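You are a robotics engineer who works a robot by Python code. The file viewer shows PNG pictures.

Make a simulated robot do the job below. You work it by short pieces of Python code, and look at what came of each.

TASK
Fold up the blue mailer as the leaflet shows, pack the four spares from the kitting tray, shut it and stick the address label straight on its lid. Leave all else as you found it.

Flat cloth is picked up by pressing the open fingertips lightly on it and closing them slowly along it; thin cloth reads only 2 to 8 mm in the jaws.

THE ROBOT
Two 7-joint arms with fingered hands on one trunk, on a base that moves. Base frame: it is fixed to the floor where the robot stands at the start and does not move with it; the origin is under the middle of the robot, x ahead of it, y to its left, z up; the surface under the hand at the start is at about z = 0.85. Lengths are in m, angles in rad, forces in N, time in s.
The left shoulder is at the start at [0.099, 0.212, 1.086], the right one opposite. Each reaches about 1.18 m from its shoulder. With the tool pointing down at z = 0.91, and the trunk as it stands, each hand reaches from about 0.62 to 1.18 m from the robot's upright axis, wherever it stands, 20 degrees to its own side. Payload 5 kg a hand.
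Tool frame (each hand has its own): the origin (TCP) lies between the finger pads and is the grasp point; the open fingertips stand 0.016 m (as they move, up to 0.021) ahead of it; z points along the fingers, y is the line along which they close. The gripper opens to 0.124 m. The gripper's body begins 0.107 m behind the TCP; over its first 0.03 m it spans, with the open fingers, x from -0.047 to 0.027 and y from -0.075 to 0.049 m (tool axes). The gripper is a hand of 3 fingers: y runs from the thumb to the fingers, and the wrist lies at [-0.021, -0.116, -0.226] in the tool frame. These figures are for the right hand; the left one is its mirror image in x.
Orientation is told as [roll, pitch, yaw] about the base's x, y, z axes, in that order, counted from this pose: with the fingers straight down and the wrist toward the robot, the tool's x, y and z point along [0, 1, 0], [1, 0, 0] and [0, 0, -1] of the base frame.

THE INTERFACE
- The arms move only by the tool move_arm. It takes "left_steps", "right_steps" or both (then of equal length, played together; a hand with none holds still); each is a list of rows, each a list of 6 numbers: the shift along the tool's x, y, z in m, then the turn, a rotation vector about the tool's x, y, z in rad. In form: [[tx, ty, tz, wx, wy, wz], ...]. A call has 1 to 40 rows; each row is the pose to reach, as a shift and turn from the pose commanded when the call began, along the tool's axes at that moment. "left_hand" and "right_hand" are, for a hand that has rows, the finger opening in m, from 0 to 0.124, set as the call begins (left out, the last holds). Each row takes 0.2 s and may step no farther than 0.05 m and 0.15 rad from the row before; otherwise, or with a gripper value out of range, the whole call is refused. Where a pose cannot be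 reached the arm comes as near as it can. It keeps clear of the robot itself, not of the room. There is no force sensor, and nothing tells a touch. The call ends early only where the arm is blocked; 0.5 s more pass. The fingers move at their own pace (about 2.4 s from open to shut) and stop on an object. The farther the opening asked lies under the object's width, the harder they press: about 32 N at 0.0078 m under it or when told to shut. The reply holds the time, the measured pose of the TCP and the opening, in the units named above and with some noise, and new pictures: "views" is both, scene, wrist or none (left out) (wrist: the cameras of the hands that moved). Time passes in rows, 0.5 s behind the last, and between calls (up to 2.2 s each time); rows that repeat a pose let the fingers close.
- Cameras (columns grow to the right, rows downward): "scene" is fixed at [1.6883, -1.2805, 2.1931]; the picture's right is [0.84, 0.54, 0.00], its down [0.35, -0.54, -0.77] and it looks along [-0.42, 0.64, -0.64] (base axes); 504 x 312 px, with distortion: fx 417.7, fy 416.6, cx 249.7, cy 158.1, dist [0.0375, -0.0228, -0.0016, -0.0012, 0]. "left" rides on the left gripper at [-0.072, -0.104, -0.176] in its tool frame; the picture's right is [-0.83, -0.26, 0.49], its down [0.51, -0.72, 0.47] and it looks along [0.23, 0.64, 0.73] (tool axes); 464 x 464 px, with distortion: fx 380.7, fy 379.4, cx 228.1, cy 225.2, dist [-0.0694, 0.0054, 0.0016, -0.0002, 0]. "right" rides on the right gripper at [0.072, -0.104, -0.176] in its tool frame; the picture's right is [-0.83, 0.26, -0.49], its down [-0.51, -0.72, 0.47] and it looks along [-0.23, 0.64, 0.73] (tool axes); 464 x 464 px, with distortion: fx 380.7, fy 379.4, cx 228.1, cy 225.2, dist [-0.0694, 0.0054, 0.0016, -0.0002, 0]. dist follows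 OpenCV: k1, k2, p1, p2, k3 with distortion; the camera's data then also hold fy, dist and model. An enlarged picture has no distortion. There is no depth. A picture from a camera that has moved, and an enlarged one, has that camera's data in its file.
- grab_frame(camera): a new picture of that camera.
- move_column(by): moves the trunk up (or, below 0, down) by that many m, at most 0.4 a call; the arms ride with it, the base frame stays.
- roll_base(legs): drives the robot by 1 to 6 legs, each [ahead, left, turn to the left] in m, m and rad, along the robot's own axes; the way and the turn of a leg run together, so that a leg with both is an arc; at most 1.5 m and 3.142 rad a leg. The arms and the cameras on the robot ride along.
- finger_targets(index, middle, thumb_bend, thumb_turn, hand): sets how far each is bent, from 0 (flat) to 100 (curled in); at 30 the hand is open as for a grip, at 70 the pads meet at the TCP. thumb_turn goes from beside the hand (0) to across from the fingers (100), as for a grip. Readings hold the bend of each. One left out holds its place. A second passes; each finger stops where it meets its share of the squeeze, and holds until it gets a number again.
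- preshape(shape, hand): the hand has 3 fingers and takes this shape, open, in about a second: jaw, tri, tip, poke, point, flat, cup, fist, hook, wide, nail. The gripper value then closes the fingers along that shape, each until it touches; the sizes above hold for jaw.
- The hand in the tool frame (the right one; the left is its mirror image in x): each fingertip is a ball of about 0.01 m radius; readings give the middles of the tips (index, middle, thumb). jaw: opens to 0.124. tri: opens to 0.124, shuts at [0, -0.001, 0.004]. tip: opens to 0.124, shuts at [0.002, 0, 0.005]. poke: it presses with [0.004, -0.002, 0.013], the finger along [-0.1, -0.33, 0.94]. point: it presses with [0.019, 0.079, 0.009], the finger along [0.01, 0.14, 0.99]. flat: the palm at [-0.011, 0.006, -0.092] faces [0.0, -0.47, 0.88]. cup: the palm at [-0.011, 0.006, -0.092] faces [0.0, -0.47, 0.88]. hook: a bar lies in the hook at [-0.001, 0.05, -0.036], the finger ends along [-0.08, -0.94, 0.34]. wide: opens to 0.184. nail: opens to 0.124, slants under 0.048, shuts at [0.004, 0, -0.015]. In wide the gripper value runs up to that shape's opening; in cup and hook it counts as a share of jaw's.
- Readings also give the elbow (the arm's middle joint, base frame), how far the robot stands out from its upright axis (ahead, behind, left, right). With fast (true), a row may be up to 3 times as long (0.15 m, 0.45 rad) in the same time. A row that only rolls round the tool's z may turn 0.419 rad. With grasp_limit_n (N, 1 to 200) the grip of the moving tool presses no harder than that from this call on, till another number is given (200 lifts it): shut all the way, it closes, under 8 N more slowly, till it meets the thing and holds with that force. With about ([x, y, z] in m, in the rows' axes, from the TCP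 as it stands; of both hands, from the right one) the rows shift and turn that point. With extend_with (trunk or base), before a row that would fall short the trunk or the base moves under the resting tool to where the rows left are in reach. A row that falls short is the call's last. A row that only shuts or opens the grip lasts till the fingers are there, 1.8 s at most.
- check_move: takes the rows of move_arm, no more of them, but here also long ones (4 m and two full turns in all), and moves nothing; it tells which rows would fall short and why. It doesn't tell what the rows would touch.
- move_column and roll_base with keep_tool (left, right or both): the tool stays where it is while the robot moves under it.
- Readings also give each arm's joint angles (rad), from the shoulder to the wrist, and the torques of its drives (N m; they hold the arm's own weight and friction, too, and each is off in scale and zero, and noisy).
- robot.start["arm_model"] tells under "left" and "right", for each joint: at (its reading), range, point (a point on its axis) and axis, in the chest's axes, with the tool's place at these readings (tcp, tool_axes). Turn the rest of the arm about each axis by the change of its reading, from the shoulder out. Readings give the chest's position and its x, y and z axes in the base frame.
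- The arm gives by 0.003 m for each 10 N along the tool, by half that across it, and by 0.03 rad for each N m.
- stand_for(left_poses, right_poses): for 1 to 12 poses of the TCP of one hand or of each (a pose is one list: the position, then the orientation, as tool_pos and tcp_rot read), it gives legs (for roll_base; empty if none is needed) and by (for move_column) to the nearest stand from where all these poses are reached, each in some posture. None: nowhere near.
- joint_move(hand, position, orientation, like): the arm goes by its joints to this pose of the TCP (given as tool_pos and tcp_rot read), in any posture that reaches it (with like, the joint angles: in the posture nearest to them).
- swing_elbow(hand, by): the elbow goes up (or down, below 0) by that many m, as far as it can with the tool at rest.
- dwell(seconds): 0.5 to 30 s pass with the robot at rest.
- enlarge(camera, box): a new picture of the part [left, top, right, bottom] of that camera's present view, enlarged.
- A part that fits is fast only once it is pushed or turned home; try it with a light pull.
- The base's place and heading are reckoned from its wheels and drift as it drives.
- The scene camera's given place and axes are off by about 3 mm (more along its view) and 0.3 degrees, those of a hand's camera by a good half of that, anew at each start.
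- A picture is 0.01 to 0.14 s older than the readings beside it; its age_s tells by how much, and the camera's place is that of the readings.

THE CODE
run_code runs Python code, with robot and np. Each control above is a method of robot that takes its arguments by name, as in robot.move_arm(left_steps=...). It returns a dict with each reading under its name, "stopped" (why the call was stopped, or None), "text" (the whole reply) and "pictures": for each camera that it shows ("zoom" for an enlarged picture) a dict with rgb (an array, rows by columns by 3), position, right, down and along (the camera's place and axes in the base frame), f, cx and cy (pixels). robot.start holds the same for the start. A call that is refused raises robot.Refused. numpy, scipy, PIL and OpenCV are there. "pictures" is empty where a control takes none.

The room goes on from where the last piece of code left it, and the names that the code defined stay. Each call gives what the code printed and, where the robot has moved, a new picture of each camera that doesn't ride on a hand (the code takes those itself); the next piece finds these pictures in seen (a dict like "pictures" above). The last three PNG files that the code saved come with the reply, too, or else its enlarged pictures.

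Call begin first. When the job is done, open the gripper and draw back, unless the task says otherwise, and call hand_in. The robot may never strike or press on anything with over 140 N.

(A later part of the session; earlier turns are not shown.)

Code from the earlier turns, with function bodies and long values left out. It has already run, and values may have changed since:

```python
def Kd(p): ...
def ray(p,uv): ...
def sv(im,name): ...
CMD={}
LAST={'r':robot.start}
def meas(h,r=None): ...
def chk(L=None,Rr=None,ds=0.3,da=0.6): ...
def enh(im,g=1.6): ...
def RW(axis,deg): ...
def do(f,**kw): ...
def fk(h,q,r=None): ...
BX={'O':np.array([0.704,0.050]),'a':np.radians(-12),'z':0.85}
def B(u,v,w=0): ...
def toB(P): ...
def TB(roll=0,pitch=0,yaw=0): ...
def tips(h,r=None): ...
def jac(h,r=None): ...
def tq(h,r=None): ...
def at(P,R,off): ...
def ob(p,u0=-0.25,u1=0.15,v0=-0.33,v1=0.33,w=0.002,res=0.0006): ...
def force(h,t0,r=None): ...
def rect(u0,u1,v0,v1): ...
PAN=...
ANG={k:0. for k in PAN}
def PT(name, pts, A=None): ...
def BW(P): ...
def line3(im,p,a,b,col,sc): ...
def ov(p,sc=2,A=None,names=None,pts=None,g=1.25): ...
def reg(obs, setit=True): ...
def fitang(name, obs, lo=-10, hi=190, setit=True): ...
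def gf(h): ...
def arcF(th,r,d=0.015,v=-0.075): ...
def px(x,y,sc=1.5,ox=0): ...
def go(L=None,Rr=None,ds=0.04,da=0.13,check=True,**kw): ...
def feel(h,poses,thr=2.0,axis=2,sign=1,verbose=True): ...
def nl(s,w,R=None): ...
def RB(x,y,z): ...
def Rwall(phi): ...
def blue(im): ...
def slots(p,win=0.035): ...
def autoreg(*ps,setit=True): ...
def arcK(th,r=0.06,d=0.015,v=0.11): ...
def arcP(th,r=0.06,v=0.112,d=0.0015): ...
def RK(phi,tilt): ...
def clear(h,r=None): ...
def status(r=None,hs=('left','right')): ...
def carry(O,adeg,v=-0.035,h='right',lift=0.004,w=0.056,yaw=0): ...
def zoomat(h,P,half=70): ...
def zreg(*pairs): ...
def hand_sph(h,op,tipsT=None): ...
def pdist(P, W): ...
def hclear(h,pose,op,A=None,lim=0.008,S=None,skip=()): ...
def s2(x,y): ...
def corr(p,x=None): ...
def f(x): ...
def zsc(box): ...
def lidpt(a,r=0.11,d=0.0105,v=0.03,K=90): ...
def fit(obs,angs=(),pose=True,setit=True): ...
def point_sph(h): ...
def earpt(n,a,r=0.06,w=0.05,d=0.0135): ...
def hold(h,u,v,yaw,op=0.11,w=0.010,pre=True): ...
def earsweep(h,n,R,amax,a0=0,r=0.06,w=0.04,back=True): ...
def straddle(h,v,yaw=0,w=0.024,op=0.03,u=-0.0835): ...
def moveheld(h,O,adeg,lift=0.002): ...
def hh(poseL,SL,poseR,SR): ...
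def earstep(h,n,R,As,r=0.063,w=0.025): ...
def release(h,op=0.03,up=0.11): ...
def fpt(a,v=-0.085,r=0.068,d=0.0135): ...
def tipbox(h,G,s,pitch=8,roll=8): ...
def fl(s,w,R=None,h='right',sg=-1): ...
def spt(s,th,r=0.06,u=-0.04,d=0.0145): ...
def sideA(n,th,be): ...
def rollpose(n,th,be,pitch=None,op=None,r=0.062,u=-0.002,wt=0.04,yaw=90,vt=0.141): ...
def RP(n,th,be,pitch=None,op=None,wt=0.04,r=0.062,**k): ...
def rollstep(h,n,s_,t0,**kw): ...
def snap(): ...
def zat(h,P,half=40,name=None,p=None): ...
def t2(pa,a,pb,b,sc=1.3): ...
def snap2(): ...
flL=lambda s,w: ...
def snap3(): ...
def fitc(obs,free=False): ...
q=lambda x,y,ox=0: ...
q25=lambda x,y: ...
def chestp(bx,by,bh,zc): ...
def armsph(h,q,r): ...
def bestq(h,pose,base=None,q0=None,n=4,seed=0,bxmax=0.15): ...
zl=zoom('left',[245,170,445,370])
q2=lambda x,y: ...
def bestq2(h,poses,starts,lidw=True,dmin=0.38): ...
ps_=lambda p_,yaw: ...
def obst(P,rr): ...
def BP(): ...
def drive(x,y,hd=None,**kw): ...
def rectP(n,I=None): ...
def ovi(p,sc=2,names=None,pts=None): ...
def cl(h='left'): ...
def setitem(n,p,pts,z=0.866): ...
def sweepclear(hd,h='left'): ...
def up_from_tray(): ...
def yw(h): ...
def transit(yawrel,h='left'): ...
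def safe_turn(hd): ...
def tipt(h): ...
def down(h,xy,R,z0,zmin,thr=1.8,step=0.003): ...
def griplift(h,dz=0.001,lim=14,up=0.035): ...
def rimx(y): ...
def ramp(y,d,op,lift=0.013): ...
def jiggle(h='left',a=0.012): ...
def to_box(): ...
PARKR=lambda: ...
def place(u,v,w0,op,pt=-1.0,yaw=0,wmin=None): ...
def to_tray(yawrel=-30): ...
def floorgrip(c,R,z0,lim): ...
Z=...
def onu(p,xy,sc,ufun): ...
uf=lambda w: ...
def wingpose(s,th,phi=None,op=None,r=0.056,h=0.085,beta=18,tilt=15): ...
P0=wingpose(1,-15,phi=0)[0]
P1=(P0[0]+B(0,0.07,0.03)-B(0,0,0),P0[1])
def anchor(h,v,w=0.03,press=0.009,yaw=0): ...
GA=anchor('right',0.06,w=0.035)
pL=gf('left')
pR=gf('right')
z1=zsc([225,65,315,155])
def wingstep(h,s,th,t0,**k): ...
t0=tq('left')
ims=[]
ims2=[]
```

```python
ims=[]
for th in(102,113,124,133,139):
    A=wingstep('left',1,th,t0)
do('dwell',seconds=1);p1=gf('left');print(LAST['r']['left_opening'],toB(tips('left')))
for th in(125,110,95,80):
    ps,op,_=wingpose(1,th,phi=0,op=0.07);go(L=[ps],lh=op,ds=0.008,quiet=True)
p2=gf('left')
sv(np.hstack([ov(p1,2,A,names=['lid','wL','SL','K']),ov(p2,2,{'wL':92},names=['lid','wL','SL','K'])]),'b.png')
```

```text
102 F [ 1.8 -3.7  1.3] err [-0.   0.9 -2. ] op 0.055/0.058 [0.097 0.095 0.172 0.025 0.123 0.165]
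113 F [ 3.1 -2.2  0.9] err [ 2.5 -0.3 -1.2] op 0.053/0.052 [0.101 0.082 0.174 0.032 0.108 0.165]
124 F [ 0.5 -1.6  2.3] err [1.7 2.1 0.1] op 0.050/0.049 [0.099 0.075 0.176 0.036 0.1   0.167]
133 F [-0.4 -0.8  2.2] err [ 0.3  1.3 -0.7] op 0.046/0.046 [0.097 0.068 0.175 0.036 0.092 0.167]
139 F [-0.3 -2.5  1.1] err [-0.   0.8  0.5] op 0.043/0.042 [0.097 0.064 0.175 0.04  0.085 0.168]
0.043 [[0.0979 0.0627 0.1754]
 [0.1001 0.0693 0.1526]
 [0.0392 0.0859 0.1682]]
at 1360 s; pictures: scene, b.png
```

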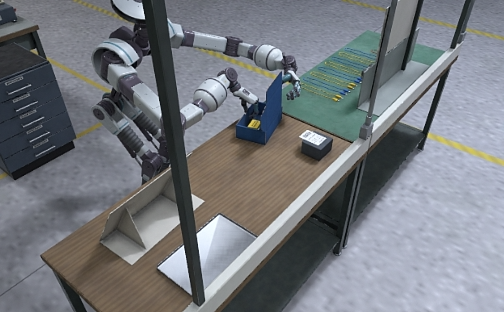

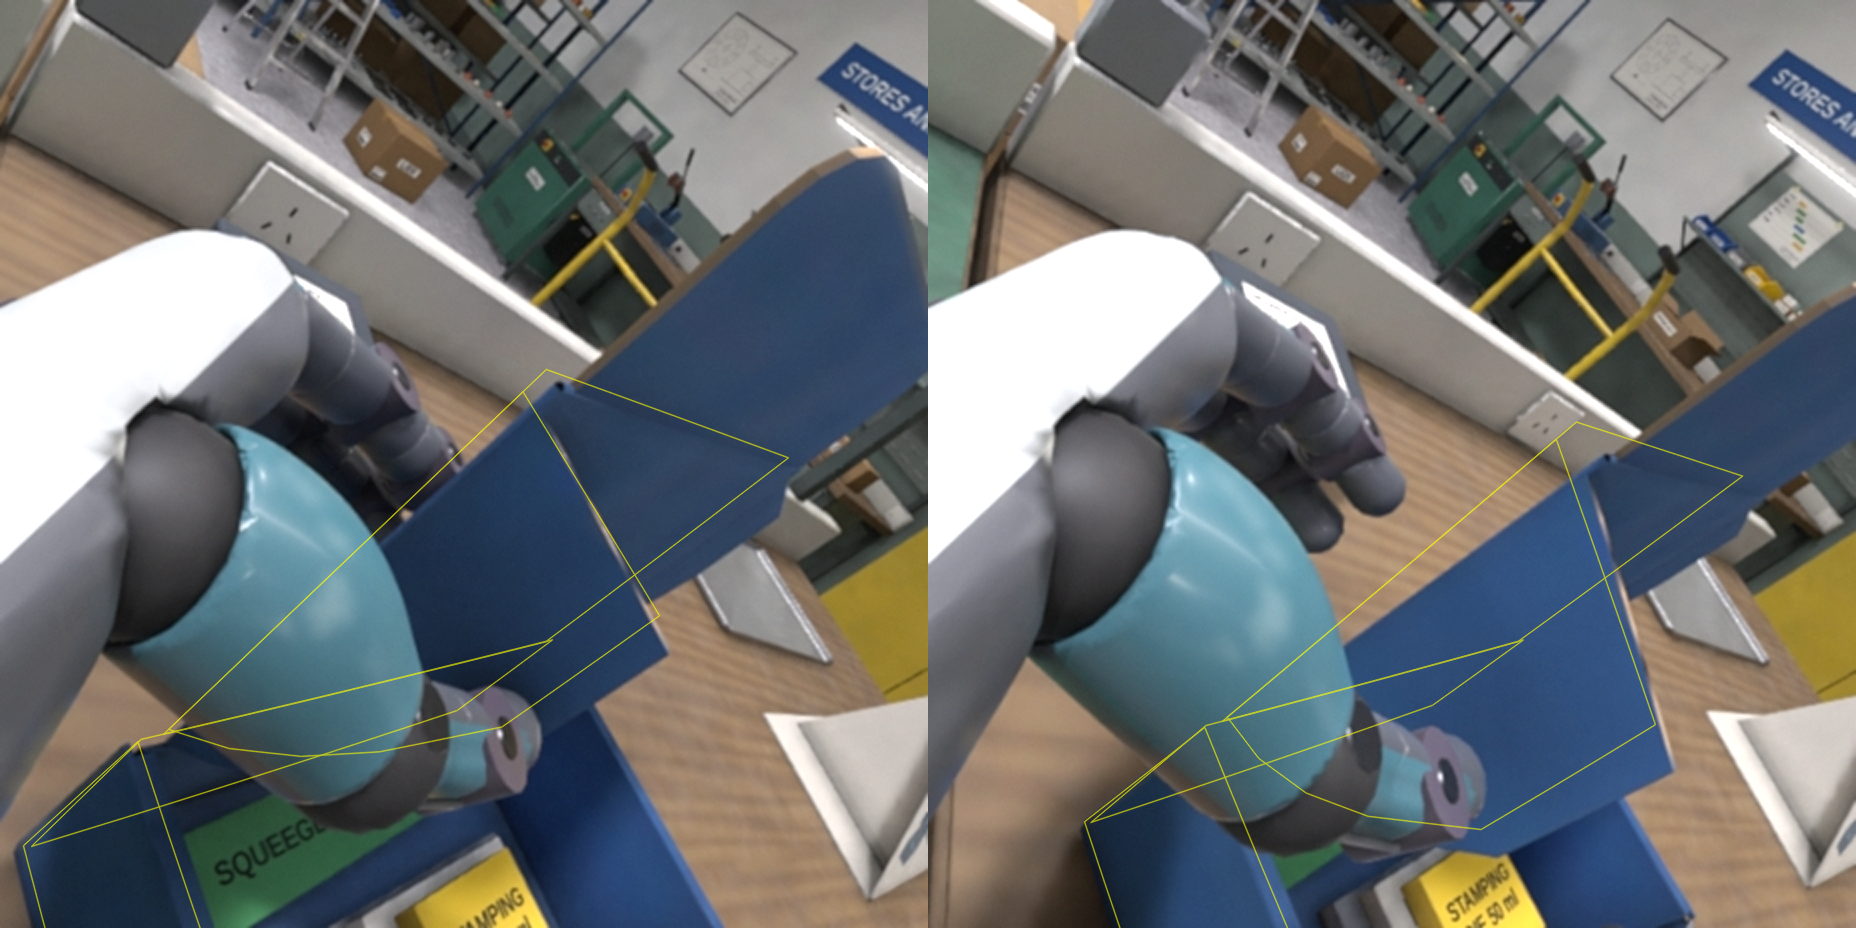

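```python
def unanchor(h,G):
    k='Rr' if h=='right' else 'L'
    go(**{k:[(G[0],None)]},ds=0.005,quiet=True);release(h,0.028,0.105)
ps=CMD['left'];go(L=[(ps[0]+B(0.01,0.06,0.01)-B(0,0,0),None),(B(-0.02,0.30,0.25),TB(0,-40,-50))],lh=0.05,ds=0.025,quiet=True)
unanchor('right',GA)
CO={'left':np.array([-0.072,-0.104,-0.176]),'right':np.array([0.072,-0.104,-0.176])}
def camat(h,P,R): return (P-R@CO[h],R)
go(Rr=[(B(-0.14,-0.02,0.18),TB(0,-10,10)),camat('right',B(-0.36,-0.116,0.33),TB(0,-28,30))],rh=0.01,ds=0.03,quiet=True)
go(L=[camat('left',B(-0.33,0.116,0.33),TB(0,-28,8))],lh=0.01,ds=0.03)
ANG.update(wL=90,lid=4)
pL=gf('left');pR=gf('right');zl=zat('left',B(0.05,0.116,0.17),80)
sv(np.hstack([ov(p,1.3) for p in(pL,pR)]+[ov(zl,1.3,names=[],g=1.5)]),'b.png')
```

```text
left hand would fall short: row 8 (row 8: joint 4 at its end (1 is at the shoulder); short by 0.024 m and 0.122 rad; the last pose is in reach with the trunk moved by 0.1 m; with extend_with the robot looks for a place from which the rows are in reach)
left fingertips at the last pose, as now bent (base frame): [[0.537, 0.49, 1.084], [0.53, 0.513, 1.085], [0.476, 0.476, 1.053]]
Traceback (most recent call last):
  File "code207", line 9, in <module>
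    go(L=[camat('left',B(-0.33,0.116,0.33),TB(0,-28,8))],lh=0.01,ds=0.03)
    ~~^^^^^^^^^^^^^^^^^^^^^^^^^^^^^^^^^^^^^^^^^^^^^^^^^^^^^^^^^^^^^^^^^^^
  File "code36", line 10, in go
    print(t);raise RuntimeError('out of reach (%d rows)'%n)
             ^^^^^^^^^^^^^^^^^^^^^^^^^^^^^^^^^^^^^^^^^^^^^^
RuntimeError: out of reach (8 rows)
at 1370 s; pictures: scene
```

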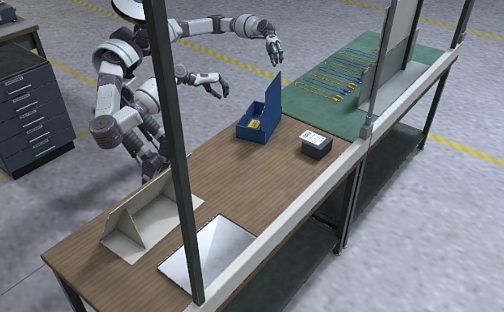

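```python
go(L=[(B(-0.1,0.27,0.26),TB(0,-30,-20)),camat('left',B(-0.27,0.116,0.34),TB(0,-22,0))],lh=0.01,ds=0.03)
ANG.update(wL=90,lid=4)
pL=gf('left');pR=gf('right');zl=zat('left',B(0.05,0.116,0.17),80)
sv(np.hstack([ov(p,1.3) for p in(pL,pR)]+[ov(zl,1.3,names=[],g=1.5)]),'b.png')
```

```text
left pos [0.5696 0.4737 1.0621] rpy [ 0.002 -0.383  0.209] open 0.0088 err [ 2.9674 -2.3474 -3.6747] ang 0.003 q [1.662, 1.018, -0.991, 2.368, 0.59, -1.485, 1.161] elb [0.1443, 0.8077, 1.0985]
  clearance (table,stand) [('left', 0.321, 0.772)]
at 1373 s; pictures: scene, b.png
```

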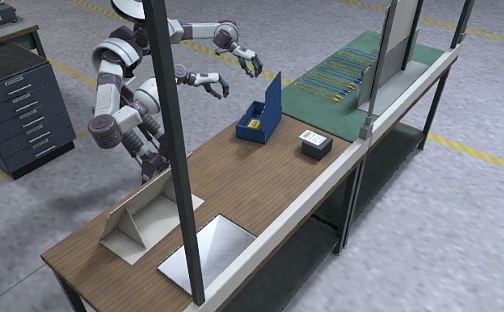

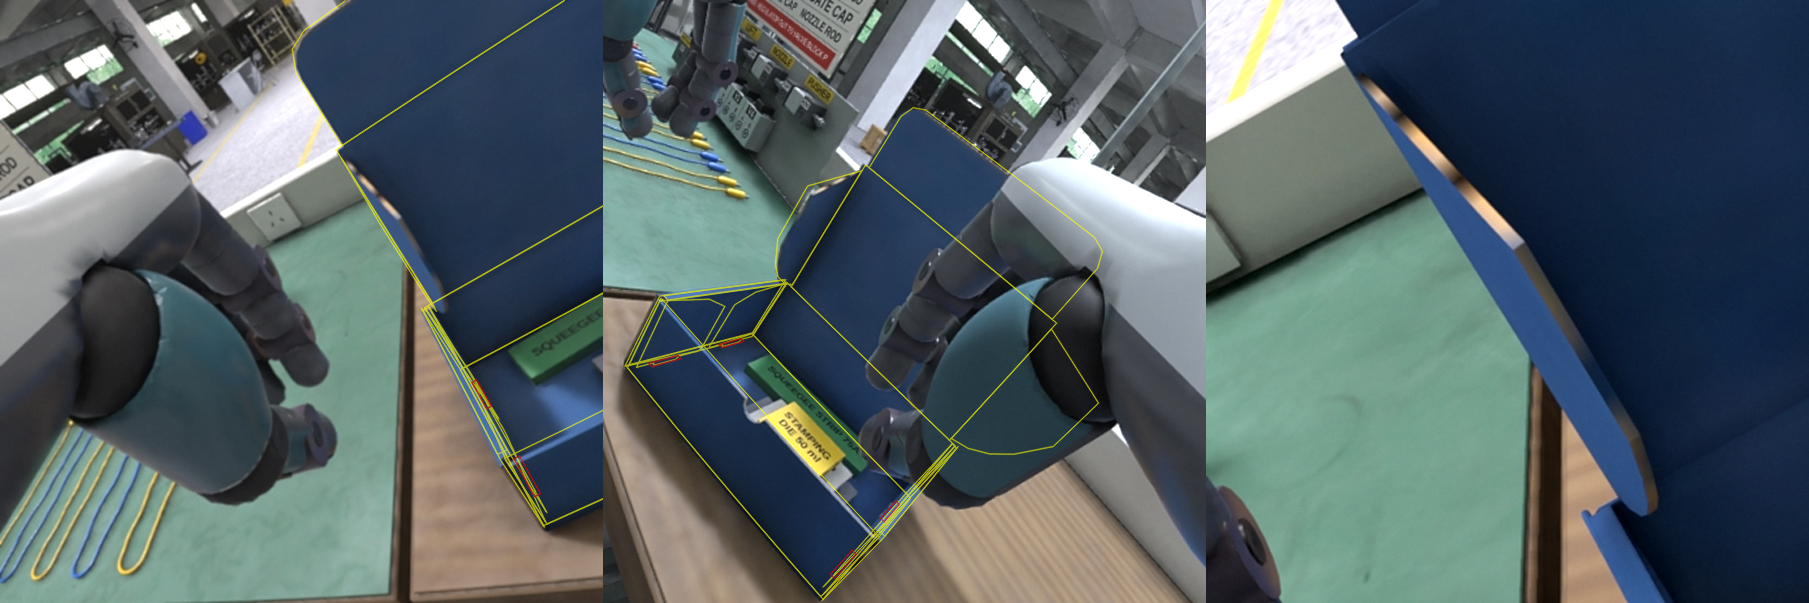

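```python
q13=lambda x,y:((x+.5)/1.3-.5,(y+.5)/1.3-.5)
for nm,a,b in[('tip',(309,244),(209,189)),('root',(157,78),(258,174))]:
    P,d=t2(zl,a,pR,b);print(nm,toB(P),round(d*1000,1))
zr=zat('right',B(0.05,0.116,0.17),70);sv(np.hstack([ov(z,2,names=[],g=1.5) for z in(zl,zr)]),'a.png')
```

```text
tip [-0.0024  0.1068  0.2102] 3.5
root [0.0782 0.1166 0.2307] 0.4
at 1373 s; pictures: a.png
```

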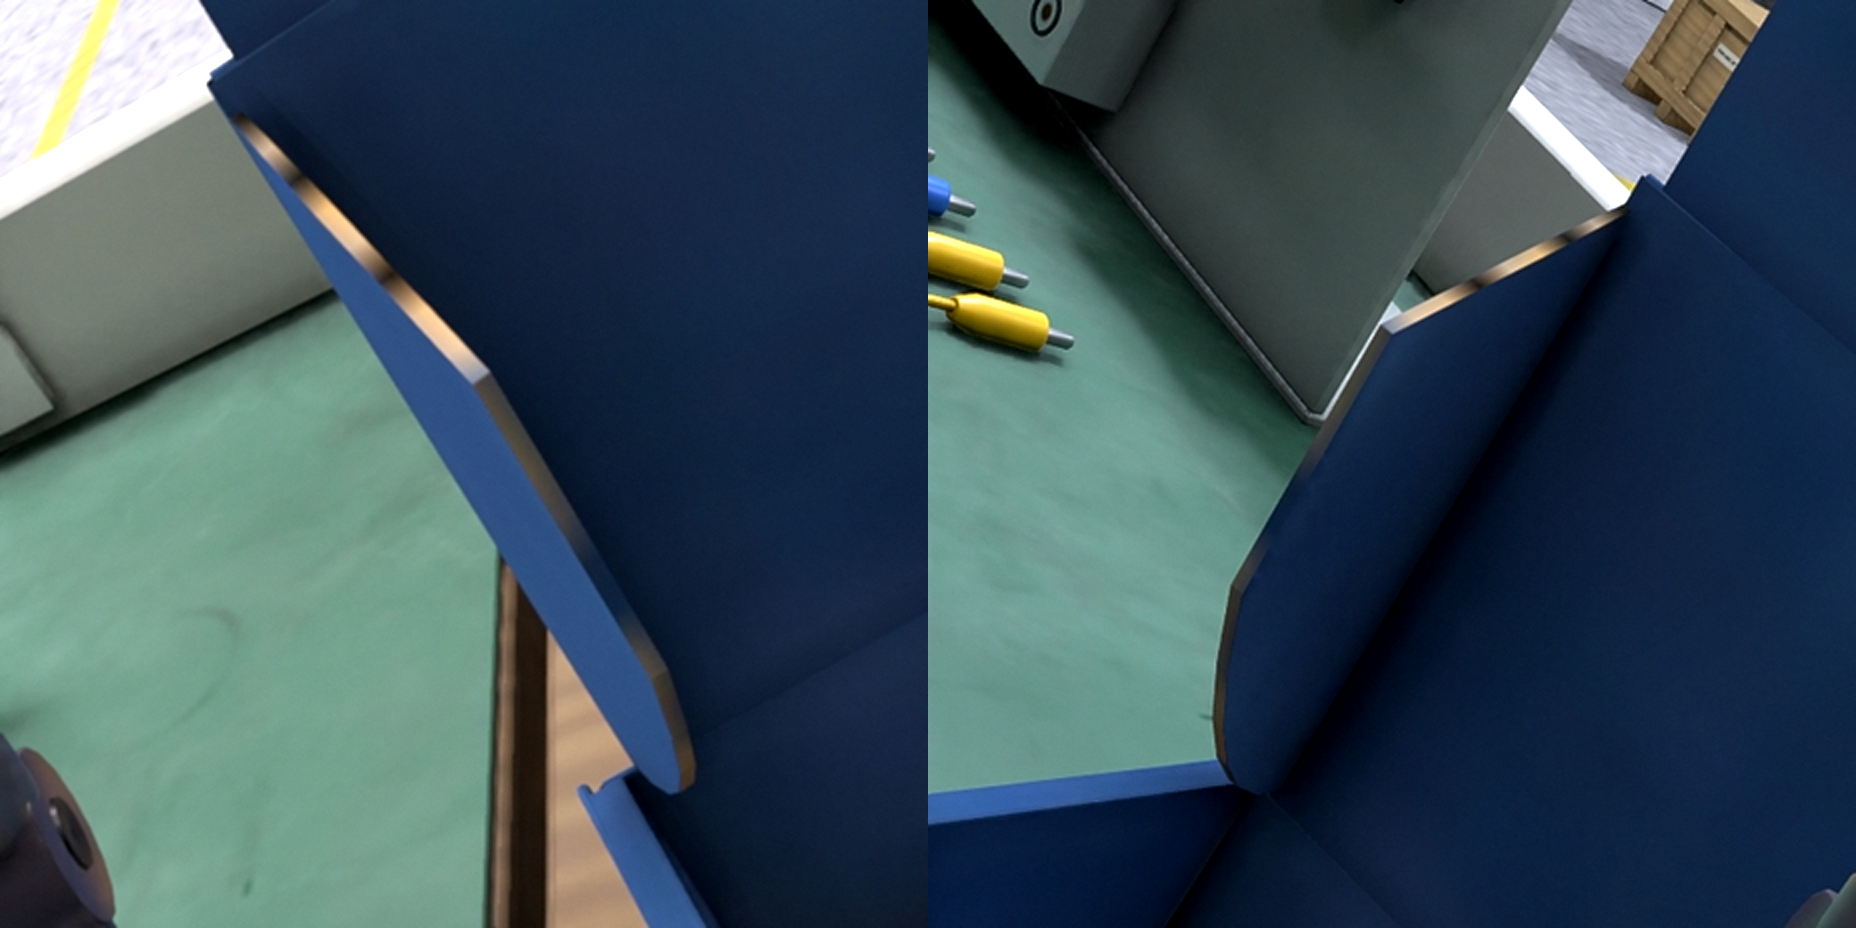

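```python
ANG.update(wL=97,lid=3.5)
PAN['tuck']=(PAN['tuck'][0],(0.321,0),PAN['tuck'][2],[[0.321,-0.11],[0.377,-0.11],[0.389,-0.104],[0.394,-0.092],[0.394,0.092],[0.389,0.104],[0.377,0.11],[0.321,0.11]])
for s,n in((1,'wL'),(-1,'wR')):
    PAN[n]=(PAN[n][0],(0,s*0.1165),PAN[n][2],[[a,s*(0.1165+b)] for a,b in[(0.163,0),(0.165,0.0125),(0.171,0.026),(0.182,0.041),(0.2,0.056),(0.233,0.073),(0.292,0.073),(0.315,0)]])
PAN['lid']=(PAN['lid'][0],PAN['lid'][1],PAN['lid'][2],[[0.162,-0.1165],[0.321,-0.1165],[0.321,0.1165],[0.162,0.1165]])
def tuckpose(th,phi,pitch,r=0.056,v=-0.045):
    A={'lid':phi,'tuck':th};return at(B(*PT('tuck',[(0.321+r,v,-0.0015)],A)[0]),TB(0,pitch,0),[0,0,0.004]),A
TP=[(th,np.interp(th,[0,30,105],[3.5,0,-4]),-np.interp(th,[0,30,105],[3,30,88])) for th in(0,10,20,32,44,56,68,80,92,102)]
PA=(B(-0.052,0.124,0.045),TB(0,0,-90))
for t in TP[::3]:
    ps,A=tuckpose(*t);print(t,toB(ps[0]),hclear('right',ps,0.003,A,lim=0.004),'|',hh(PA,hand_sph('left',0.01),ps,hand_sph('right',0.003)))
print(hclear('left',PA,0.03,lim=0.01))
chk(Rr=[(B(-0.05,-0.06,0.36),TB(0,-10,10)),(tuckpose(*TP[0])[0][0]+[0,0,0.05],TB(0,-3,0))]+[tuckpose(*t)[0] for t in TP])
chk(L=[(B(-0.06,0.17,0.2),TB(0,0,-80)),PA])
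sv(np.hstack([ov(p,2) for p in(pL,pR)]),'b.png')
```

```text
(0, np.float64(3.5), np.float64(-3.0)) [ 0.0779 -0.045   0.3004] idxT/tuck:-1 midT/tuck:-1 thT/tuck:-1 | palm-thT 199
(32, np.float64(-0.10666666666666667), np.float64(-31.546666666666667)) [ 0.0594 -0.045   0.2929] idxT/tuck:-1 midT/tuck:-1 thT/tuck:-1 | palm-thT 185
(68, np.float64(-2.026666666666667), np.float64(-59.38666666666667)) [ 0.0405 -0.045   0.2677] midT/tuck:-2 idxT/tuck:-2 thT/tuck:-1 th2/tuck:4 | palm-cam 133
(102, np.float64(-3.8400000000000003), np.float64(-85.68)) [ 0.0391 -0.045   0.2351] midT/tuck:-2 idxT/tuck:-2 thT/tuck:-2 th2/tuck:2 | palm-cam 66
thT/SL:8 midT/IL:9 idxT/IL:9
every row is in reach
right fingertips at the last pose, as now bent (base frame): [[0.763, 0.288, 1.099], [0.768, 0.266, 1.098], [0.761, 0.278, 1.069]]
every row is in reach
left fingertips at the last pose, as now bent (base frame): [[0.631, 0.408, 0.889], [0.654, 0.413, 0.889], [0.632, 0.44, 0.89]]
at 1373 s; pictures: scene, b.png
```

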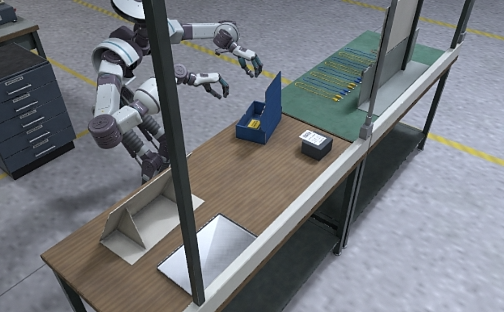

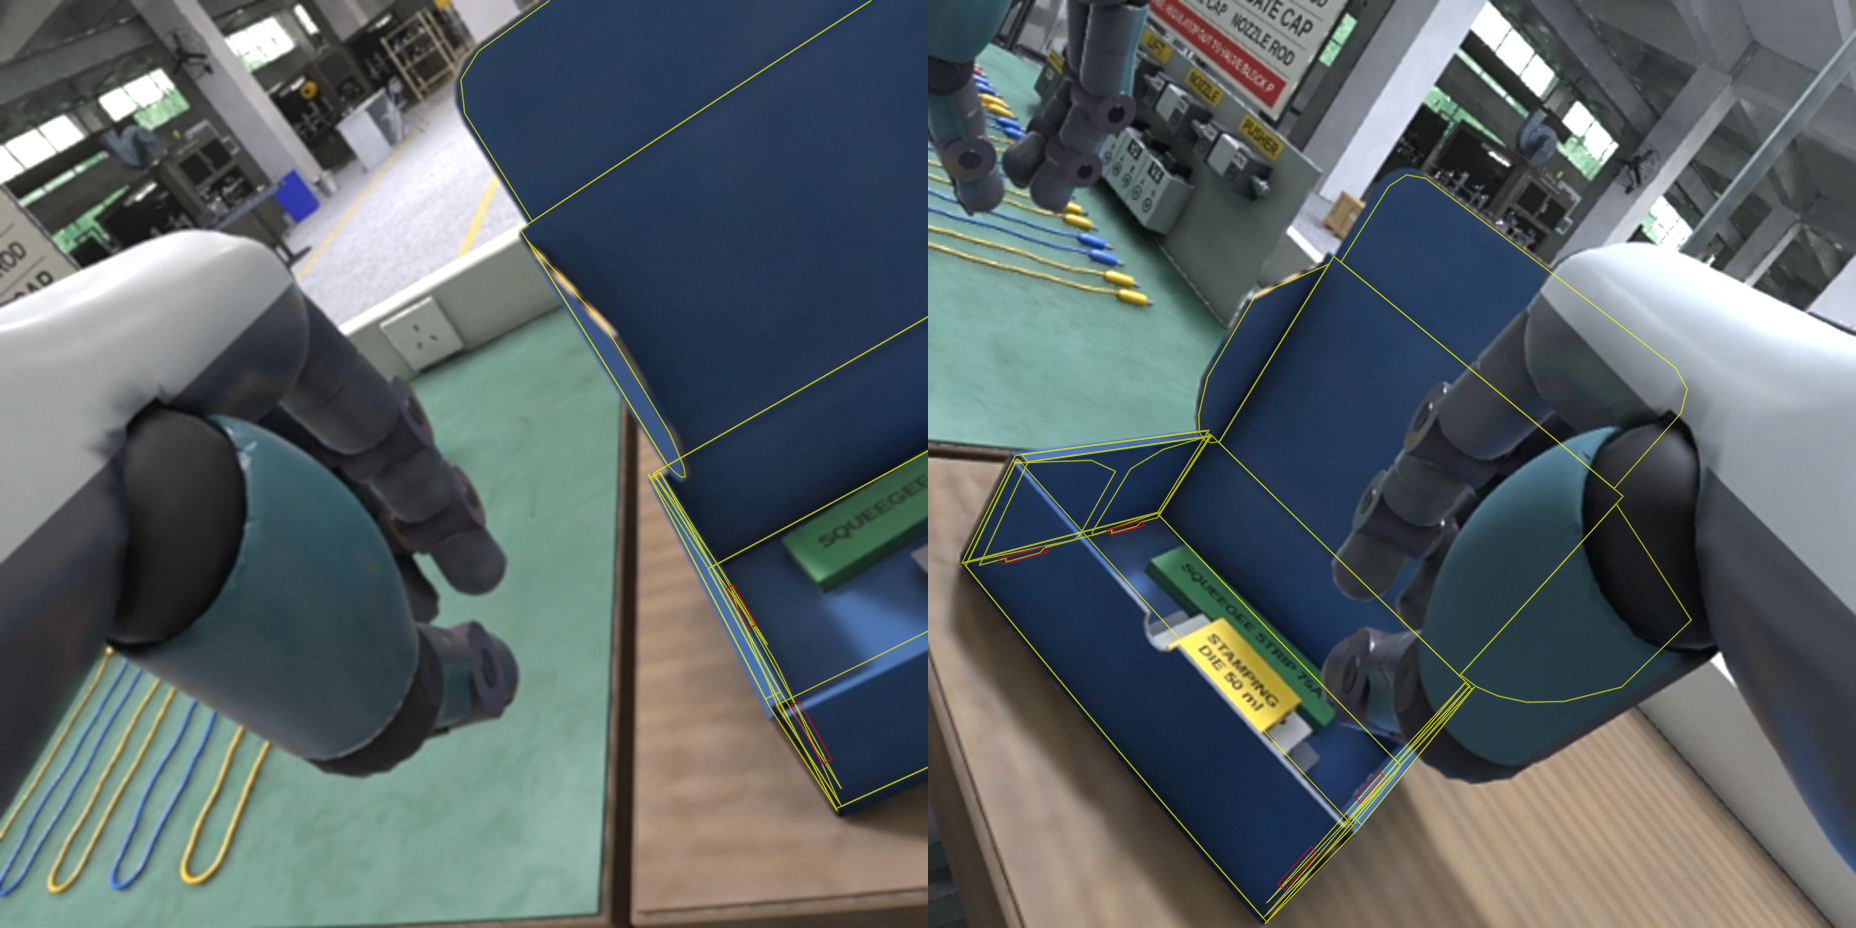

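```python
go(L=[(B(-0.08,0.17,0.2),TB(0,0,-70)),(B(-0.055,0.126,0.12),PA[1])],lh=0.032,ds=0.03,quiet=True)
go(L=[(B(-0.053,0.1255,0.045),PA[1])],ds=0.015,quiet=True)
go(L=[(None,None)],lh=0.0,grasp_limit_n=200,quiet=True);do('dwell',seconds=0.7)
t0=tq('left');GA=CMD['left'];go(L=[(GA[0]-[0,0,0.007],None)],ds=0.004);print(-force('left',t0).round(1))
P0=tuckpose(*TP[0])[0]
go(Rr=[(B(-0.05,-0.06,0.36),TB(0,-10,10)),(P0[0]+[0,0,0.05],P0[1])],rh=0.035,ds=0.03,quiet=True)
go(Rr=[P0],ds=0.012)
pL=gf('left');pR=gf('right');z1=zsc([235,55,315,135])
sv(np.hstack([ov(p,1.5) for p in(pL,pR)]),'b.png');sv(ov(z1,1.6,names=[]),'a.png')
```

```text
left pos [0.6325 0.4246 0.8955] rpy [ 0.005 -0.004 -1.359] open 0.0 err [-0.4767 -1.5427  7.5   ] ang 0.008 q [1.655, 0.759, -1.082, 1.632, 1.728, -1.297, -0.834] elb [0.2417, 0.741, 1.0487]
  clearance (table,stand) [('left', 0.161, 0.749)]
[ 1.3  2.6 10.6]
right pos [0.796  0.2878 1.1475] rpy [-0.004 -0.054  0.208] open 0.0351 err [-0.1701  1.5425 -2.8885] ang 0.004 q [2.119, 0.508, -1.229, 1.585, 0.983, -1.559, 0.983] elb [0.5307, -0.1471, 1.2122]
  clearance (table,stand) [('right', 0.299, 0.231)]
at 1386 s; pictures: scene, b.png, a.png
```

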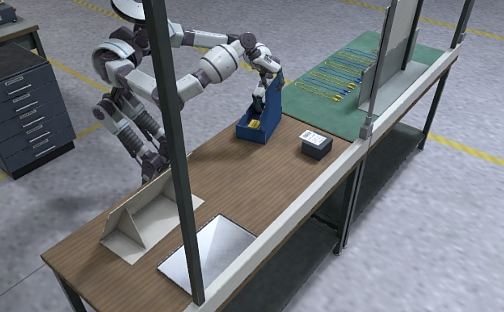

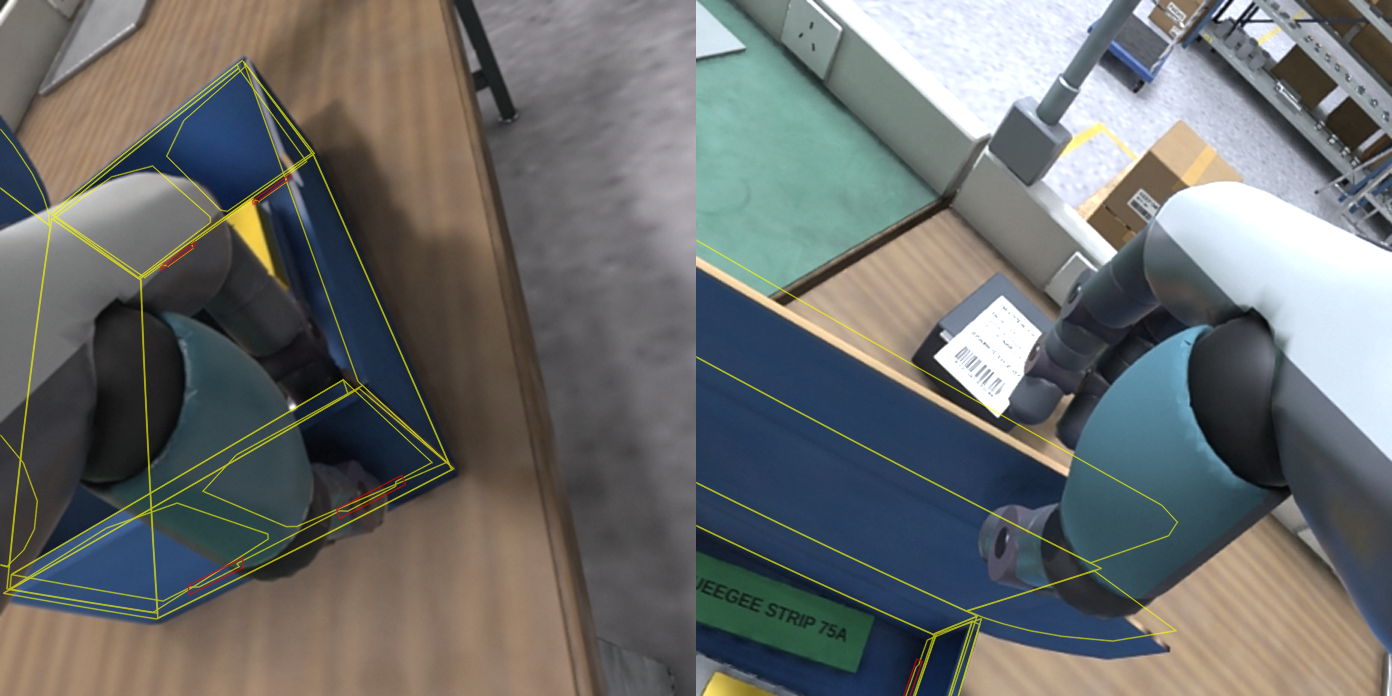

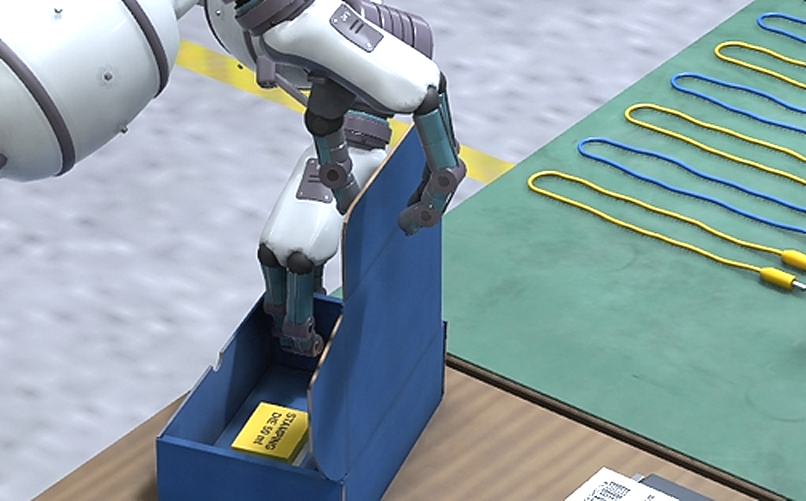

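```python
go(Rr=[(None,None)],rh=0.0,grasp_limit_n=16,quiet=True);r=do('dwell',seconds=1);print(r['right_opening'])
t0=tq('right')
def tstep(t):
    ps,A=tuckpose(*t);r=go(Rr=[ps],ds=0.006,da=0.06,quiet=True)
    print(np.round(t,1),'F',(-force('right',t0)).round(1),'err',((meas('right')[0]-CMD['right'][0])*1000).round(1),r['right_opening'],np.round(r['right_joint angles'][4:],2),[float(x) for x in clear('right')]);return A
for t in TP[1:7]:A=tstep(t)
pL=gf('left');pR=gf('right');z1=zsc([235,55,315,135])
sv(np.hstack([ov(p,1.5,A) for p in(pL,pR)]),'b.png');sv(ov(z1,1.6,A,names=['lid','tuck','K','wR']),'a.png')
```

```text
0.0003
[ 10.    2.3 -12. ] F [-3.1 -2.3  1.5] err [0.4 0.4 0.1] 0.0003 [ 0.84 -1.51  1.07] [0.288, 0.219]
[ 20.    1.2 -21. ] F [-3.6 -2.5  8.2] err [-0.5  1.2 -0.1] 0.0003 [ 0.69 -1.46  1.16] [0.279, 0.213]
[ 32.   -0.1 -31.5] F [-2.2 -1.1 13.9] err [-1.3 -0.9  3.4] 0.0003 [ 0.47 -1.43  1.26] [0.259, 0.204]
[ 44.   -0.7 -40.8] F [-3.4 -3.  22.6] err [-3.1  1.   8.3] 0.0003 [ 0.23 -1.41  1.35] [0.244, 0.198]
[ 56.   -1.4 -50.1] F [ 2.7  2.3 22.9] err [-1.8 -0.1  6.5] 0.0011 [-0.01 -1.4   1.43] [0.219, 0.189]
[ 68.   -2.  -59.4] F [ 5.   6.  14.9] err [-1.8  1.2  3.3] 0.0009 [-0.28 -1.39  1.52] [0.196, 0.182]
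at 1396 s; pictures: scene, b.png, a.png
```

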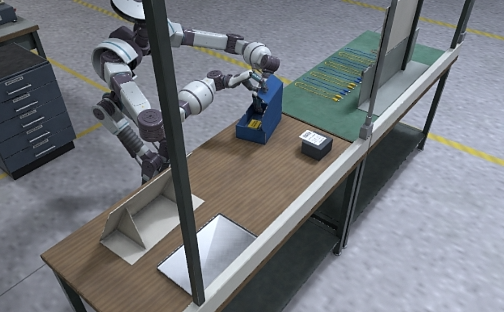

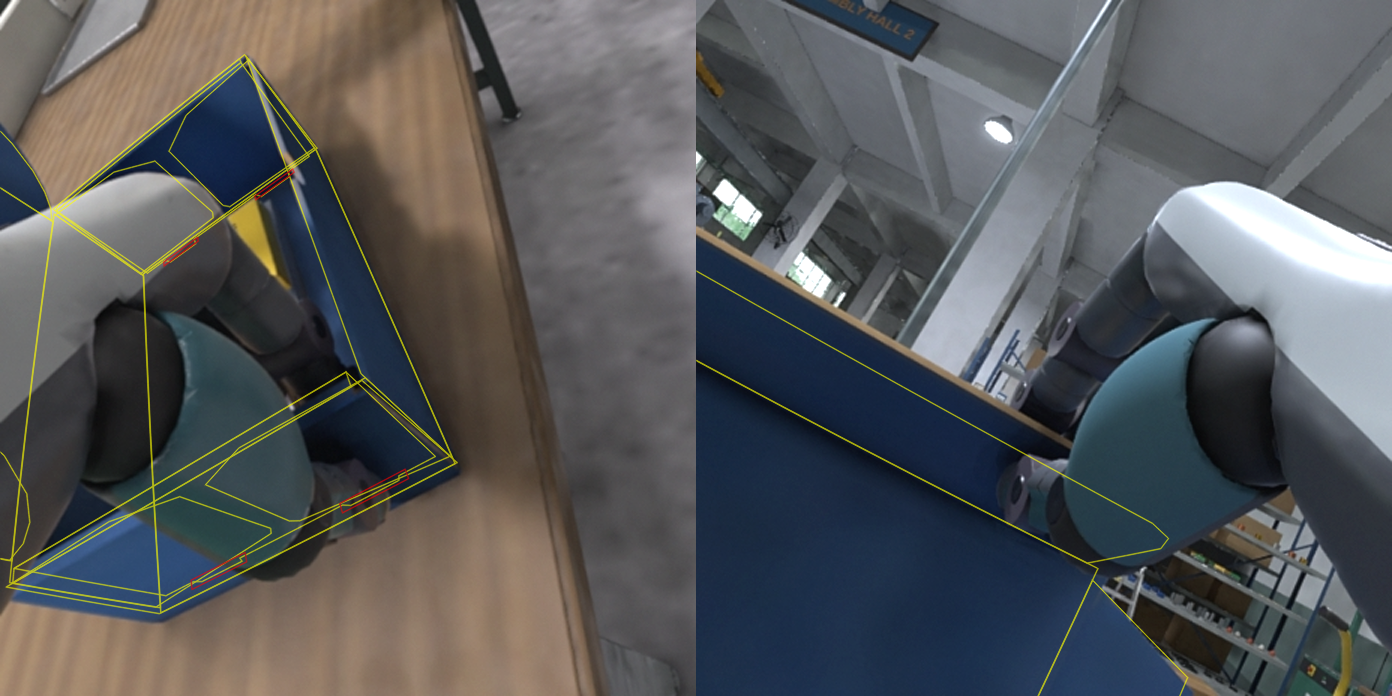

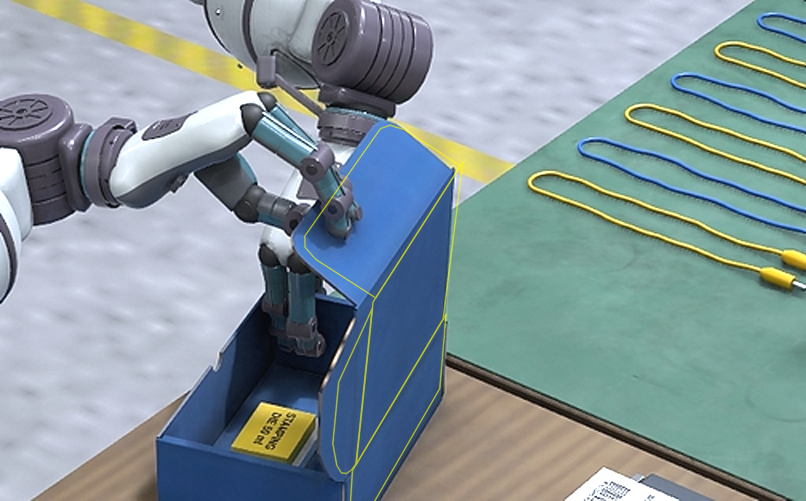

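```python
for t in [(80,-1,-68),(90,-1,-76),(98,-1,-82)]:A=tstep(t)
z1=zsc([235,55,315,135]);pR=gf('right')
for t in [(84,0,-72),(70,1,-62)]:A2=tstep(t)
go(Rr=[(None,None)],rh=0.04,grasp_limit_n=200,quiet=True);do('dwell',seconds=0.5)
ps=CMD['right'];go(Rr=[(ps[0]-ps[1][:,2]*0.07,None)],ds=0.015)
z2=zsc([235,55,315,135])
sv(np.hstack([ov(z1,1.6,A,names=['lid','tuck','K','wR']),ov(z2,1.6,{'tuck':62,'lid':2},names=['lid','tuck','K','wR'])]),'a.png')
pR2=gf('right');sv(np.hstack([ov(pR,1.5,A),ov(pR2,1.5,{'tuck':62,'lid':2})]),'b.png')
```

```text
[ 80  -1 -68] F [10.8  6.5 14.4] err [-1.7  0.7  1.9] 0.0008 [-0.53 -1.39  1.6 ] [0.169, 0.174]
[ 90  -1 -76] F [15.4  7.3 14.4] err [-1.1  1.4  2.1] 0.0007 [-0.73 -1.4   1.68] [0.13, 0.17]
[ 98  -1 -82] F [20.   9.5 16. ] err [-1.3  2.3  3.1] 0.0004 [-0.9  -1.41  1.75] [0.094, 0.166]
[ 84   0 -72] F [17.   9.8 11. ] err [-1.   0.6 -0.3] 0.0003 [-0.64 -1.4   1.64] [0.149, 0.17]
[ 70   1 -62] F [10.8  8.3 12.2] err [0.7 1.3 0.8] 0.0003 [-0.35 -1.4   1.53] [0.181, 0.176]
right pos [0.6898 0.2655 1.1464] rpy [ 0.    -1.082  0.211] open 0.0422 err [0.9436 1.8313 0.176 ] ang 0.004 q [1.861, 0.726, -1.428, 2.279, -0.3, -1.524, 1.475] elb [0.4901, -0.248, 1.1106]
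  clearance (table,stand) [('right', 0.196, 0.182)]
at 1406 s; pictures: scene, a.png, b.png
```

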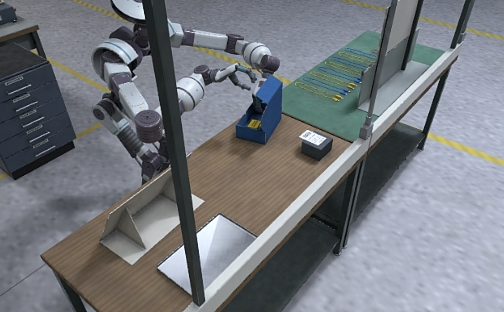

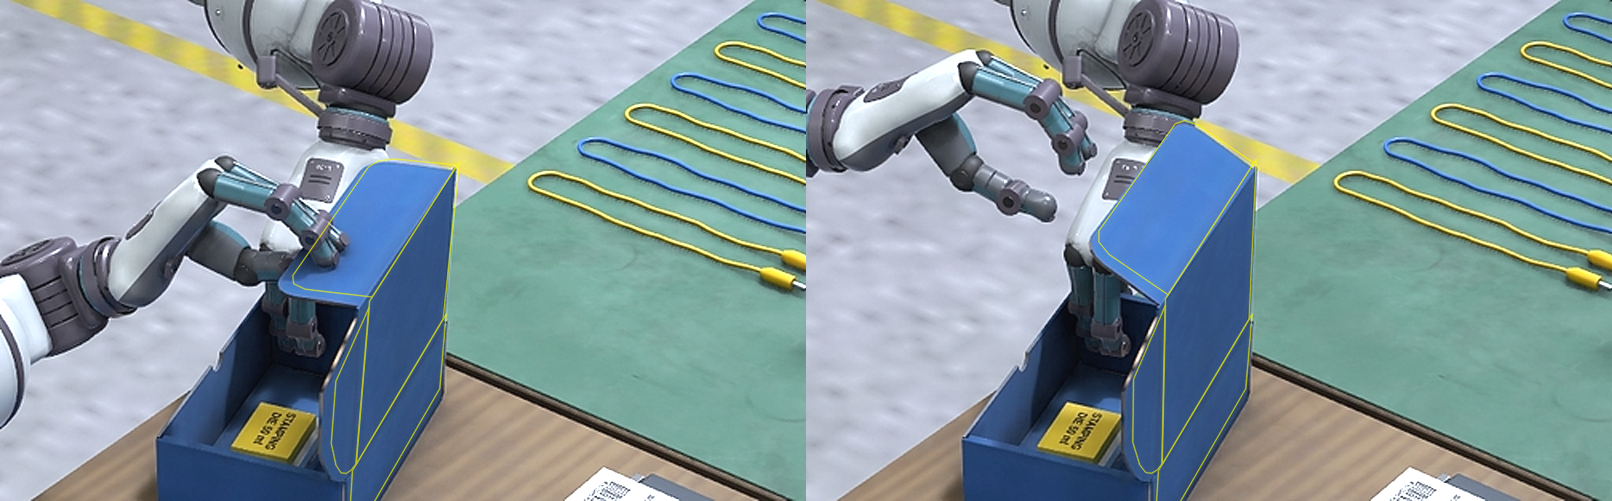

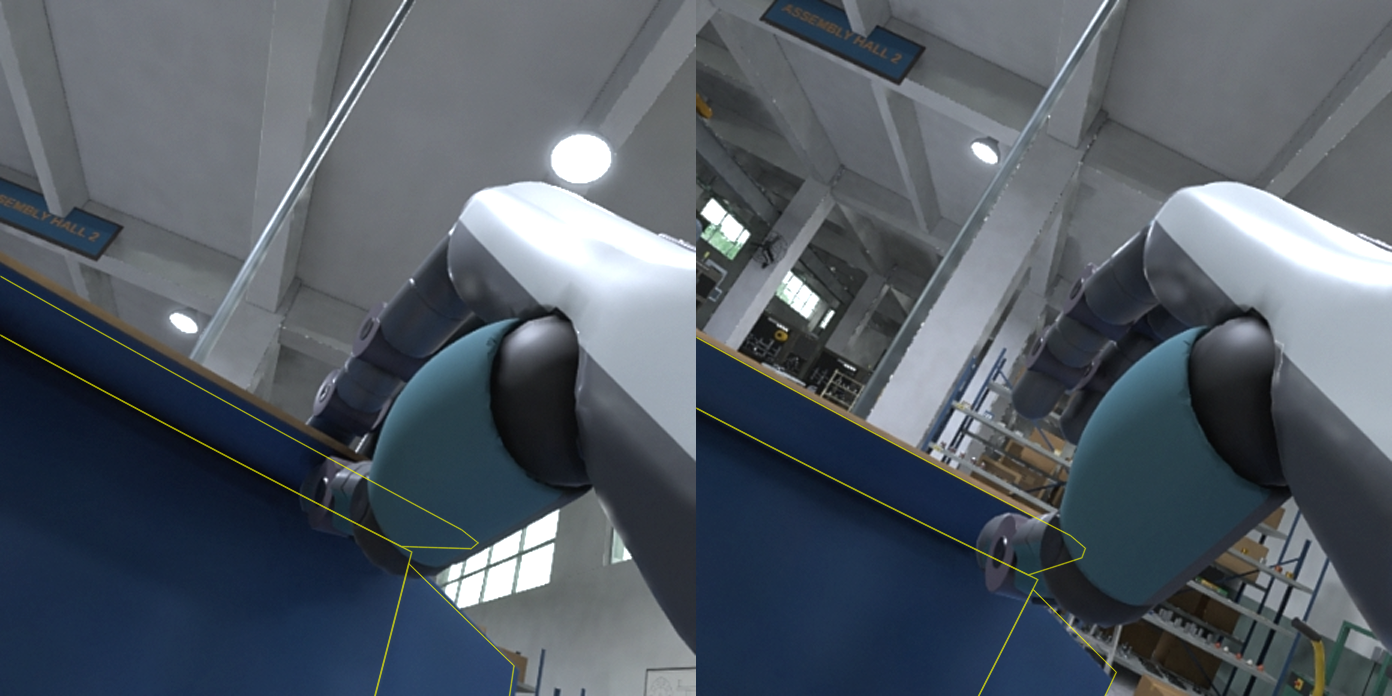

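```python
ANG.update(tuck=62,lid=2)
go(Rr=[(B(-0.08,-0.16,0.33),TB(0,-35,25)),(B(-0.08,-0.28,0.28),TB(0,-40,45))],rh=0.075,ds=0.03)
go(L=[(GA[0],None)],ds=0.005,quiet=True);go(L=[(None,None)],lh=0.03,quiet=True);do('dwell',seconds=0.5)
go(L=[(B(-0.056,0.1255,0.11),None),(B(-0.11,0.13,0.15),TB(0,0,-60))],ds=0.015,quiet=True)
GA=anchor('left',0.06,w=0.035,press=0.010)
P0=wingpose(-1,-15,phi=2)[0];P1=(P0[0]+B(0,-0.07,0.03)-B(0,0,0),P0[1])
chk(Rr=[(B(0.05,-0.30,0.23),P1[1]),P1,P0]+[wingpose(-1,th)[0] for th in(0,45,90,120)])
go(Rr=[(B(0.05,-0.30,0.23),P1[1]),P1],ds=0.025)
go(Rr=[P0],ds=0.015)
pL=gf('left');pR=gf('right');z1=zsc([225,65,315,155])
sv(np.hstack([ov(p,1.5,pts=tips('right')) for p in(pL,pR)]),'b.png');sv(ov(z1,2),'a.png')
```

```text
right pos [0.6899 0.0243 1.1289] rpy [-0.002 -0.702  0.998] open 0.0718 err [-0.1801  0.5233 -1.1   ] ang 0.006 q [1.993, 1.449, -1.368, 2.061, 2.084, -0.353, -0.496] elb [0.2572, -0.4842, 1.1886]
  clearance (table,stand) [('right', 0.301, 0.18)]
left pos [0.6183 0.3547 0.8843] rpy [-0.008 -0.01   0.206] open 0.0 err [ 0.6991 -1.2709  9.3   ] ang 0.013 q [1.702, 0.705, -1.286, 2.07, 0.684, -1.522, 1.258] elb [0.2657, 0.7259, 1.0459]
  clearance (table,stand) [('left', 0.154, 0.618)]
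press [-1.9 -1.4 18.5]
every row is in reach
right fingertips at the last pose, as now bent (base frame): [[0.832, 0.268, 1.025], [0.835, 0.262, 1.002], [0.752, 0.217, 1.018]]
right pos [0.9129 0.1244 1.0476] rpy [ 1.305 -0.001  0.525] open 0.0718 err [ 0.6448  0.0927 -0.1483] ang 0.005 q [1.758, 0.66, -1.011, 0.831, 2.454, -1.159, -0.002] elb [0.492, -0.2245, 1.0745]
  clearance (table,stand) [('right', 0.16, 0.062)]
right pos [0.8971 0.1927 1.0164] rpy [ 1.305 -0.001  0.525] open 0.0718 err [-0.7367 -0.1063 -1.3483] ang 0.005 q [1.716, 0.62, -1.03, 0.918, 2.438, -1.037, 0.012] elb [0.496, -0.208, 1.0499]
  clearance (table,stand) [('right', 0.128, 0.097)]
at 1427 s; pictures: scene, b.png, a.png
```

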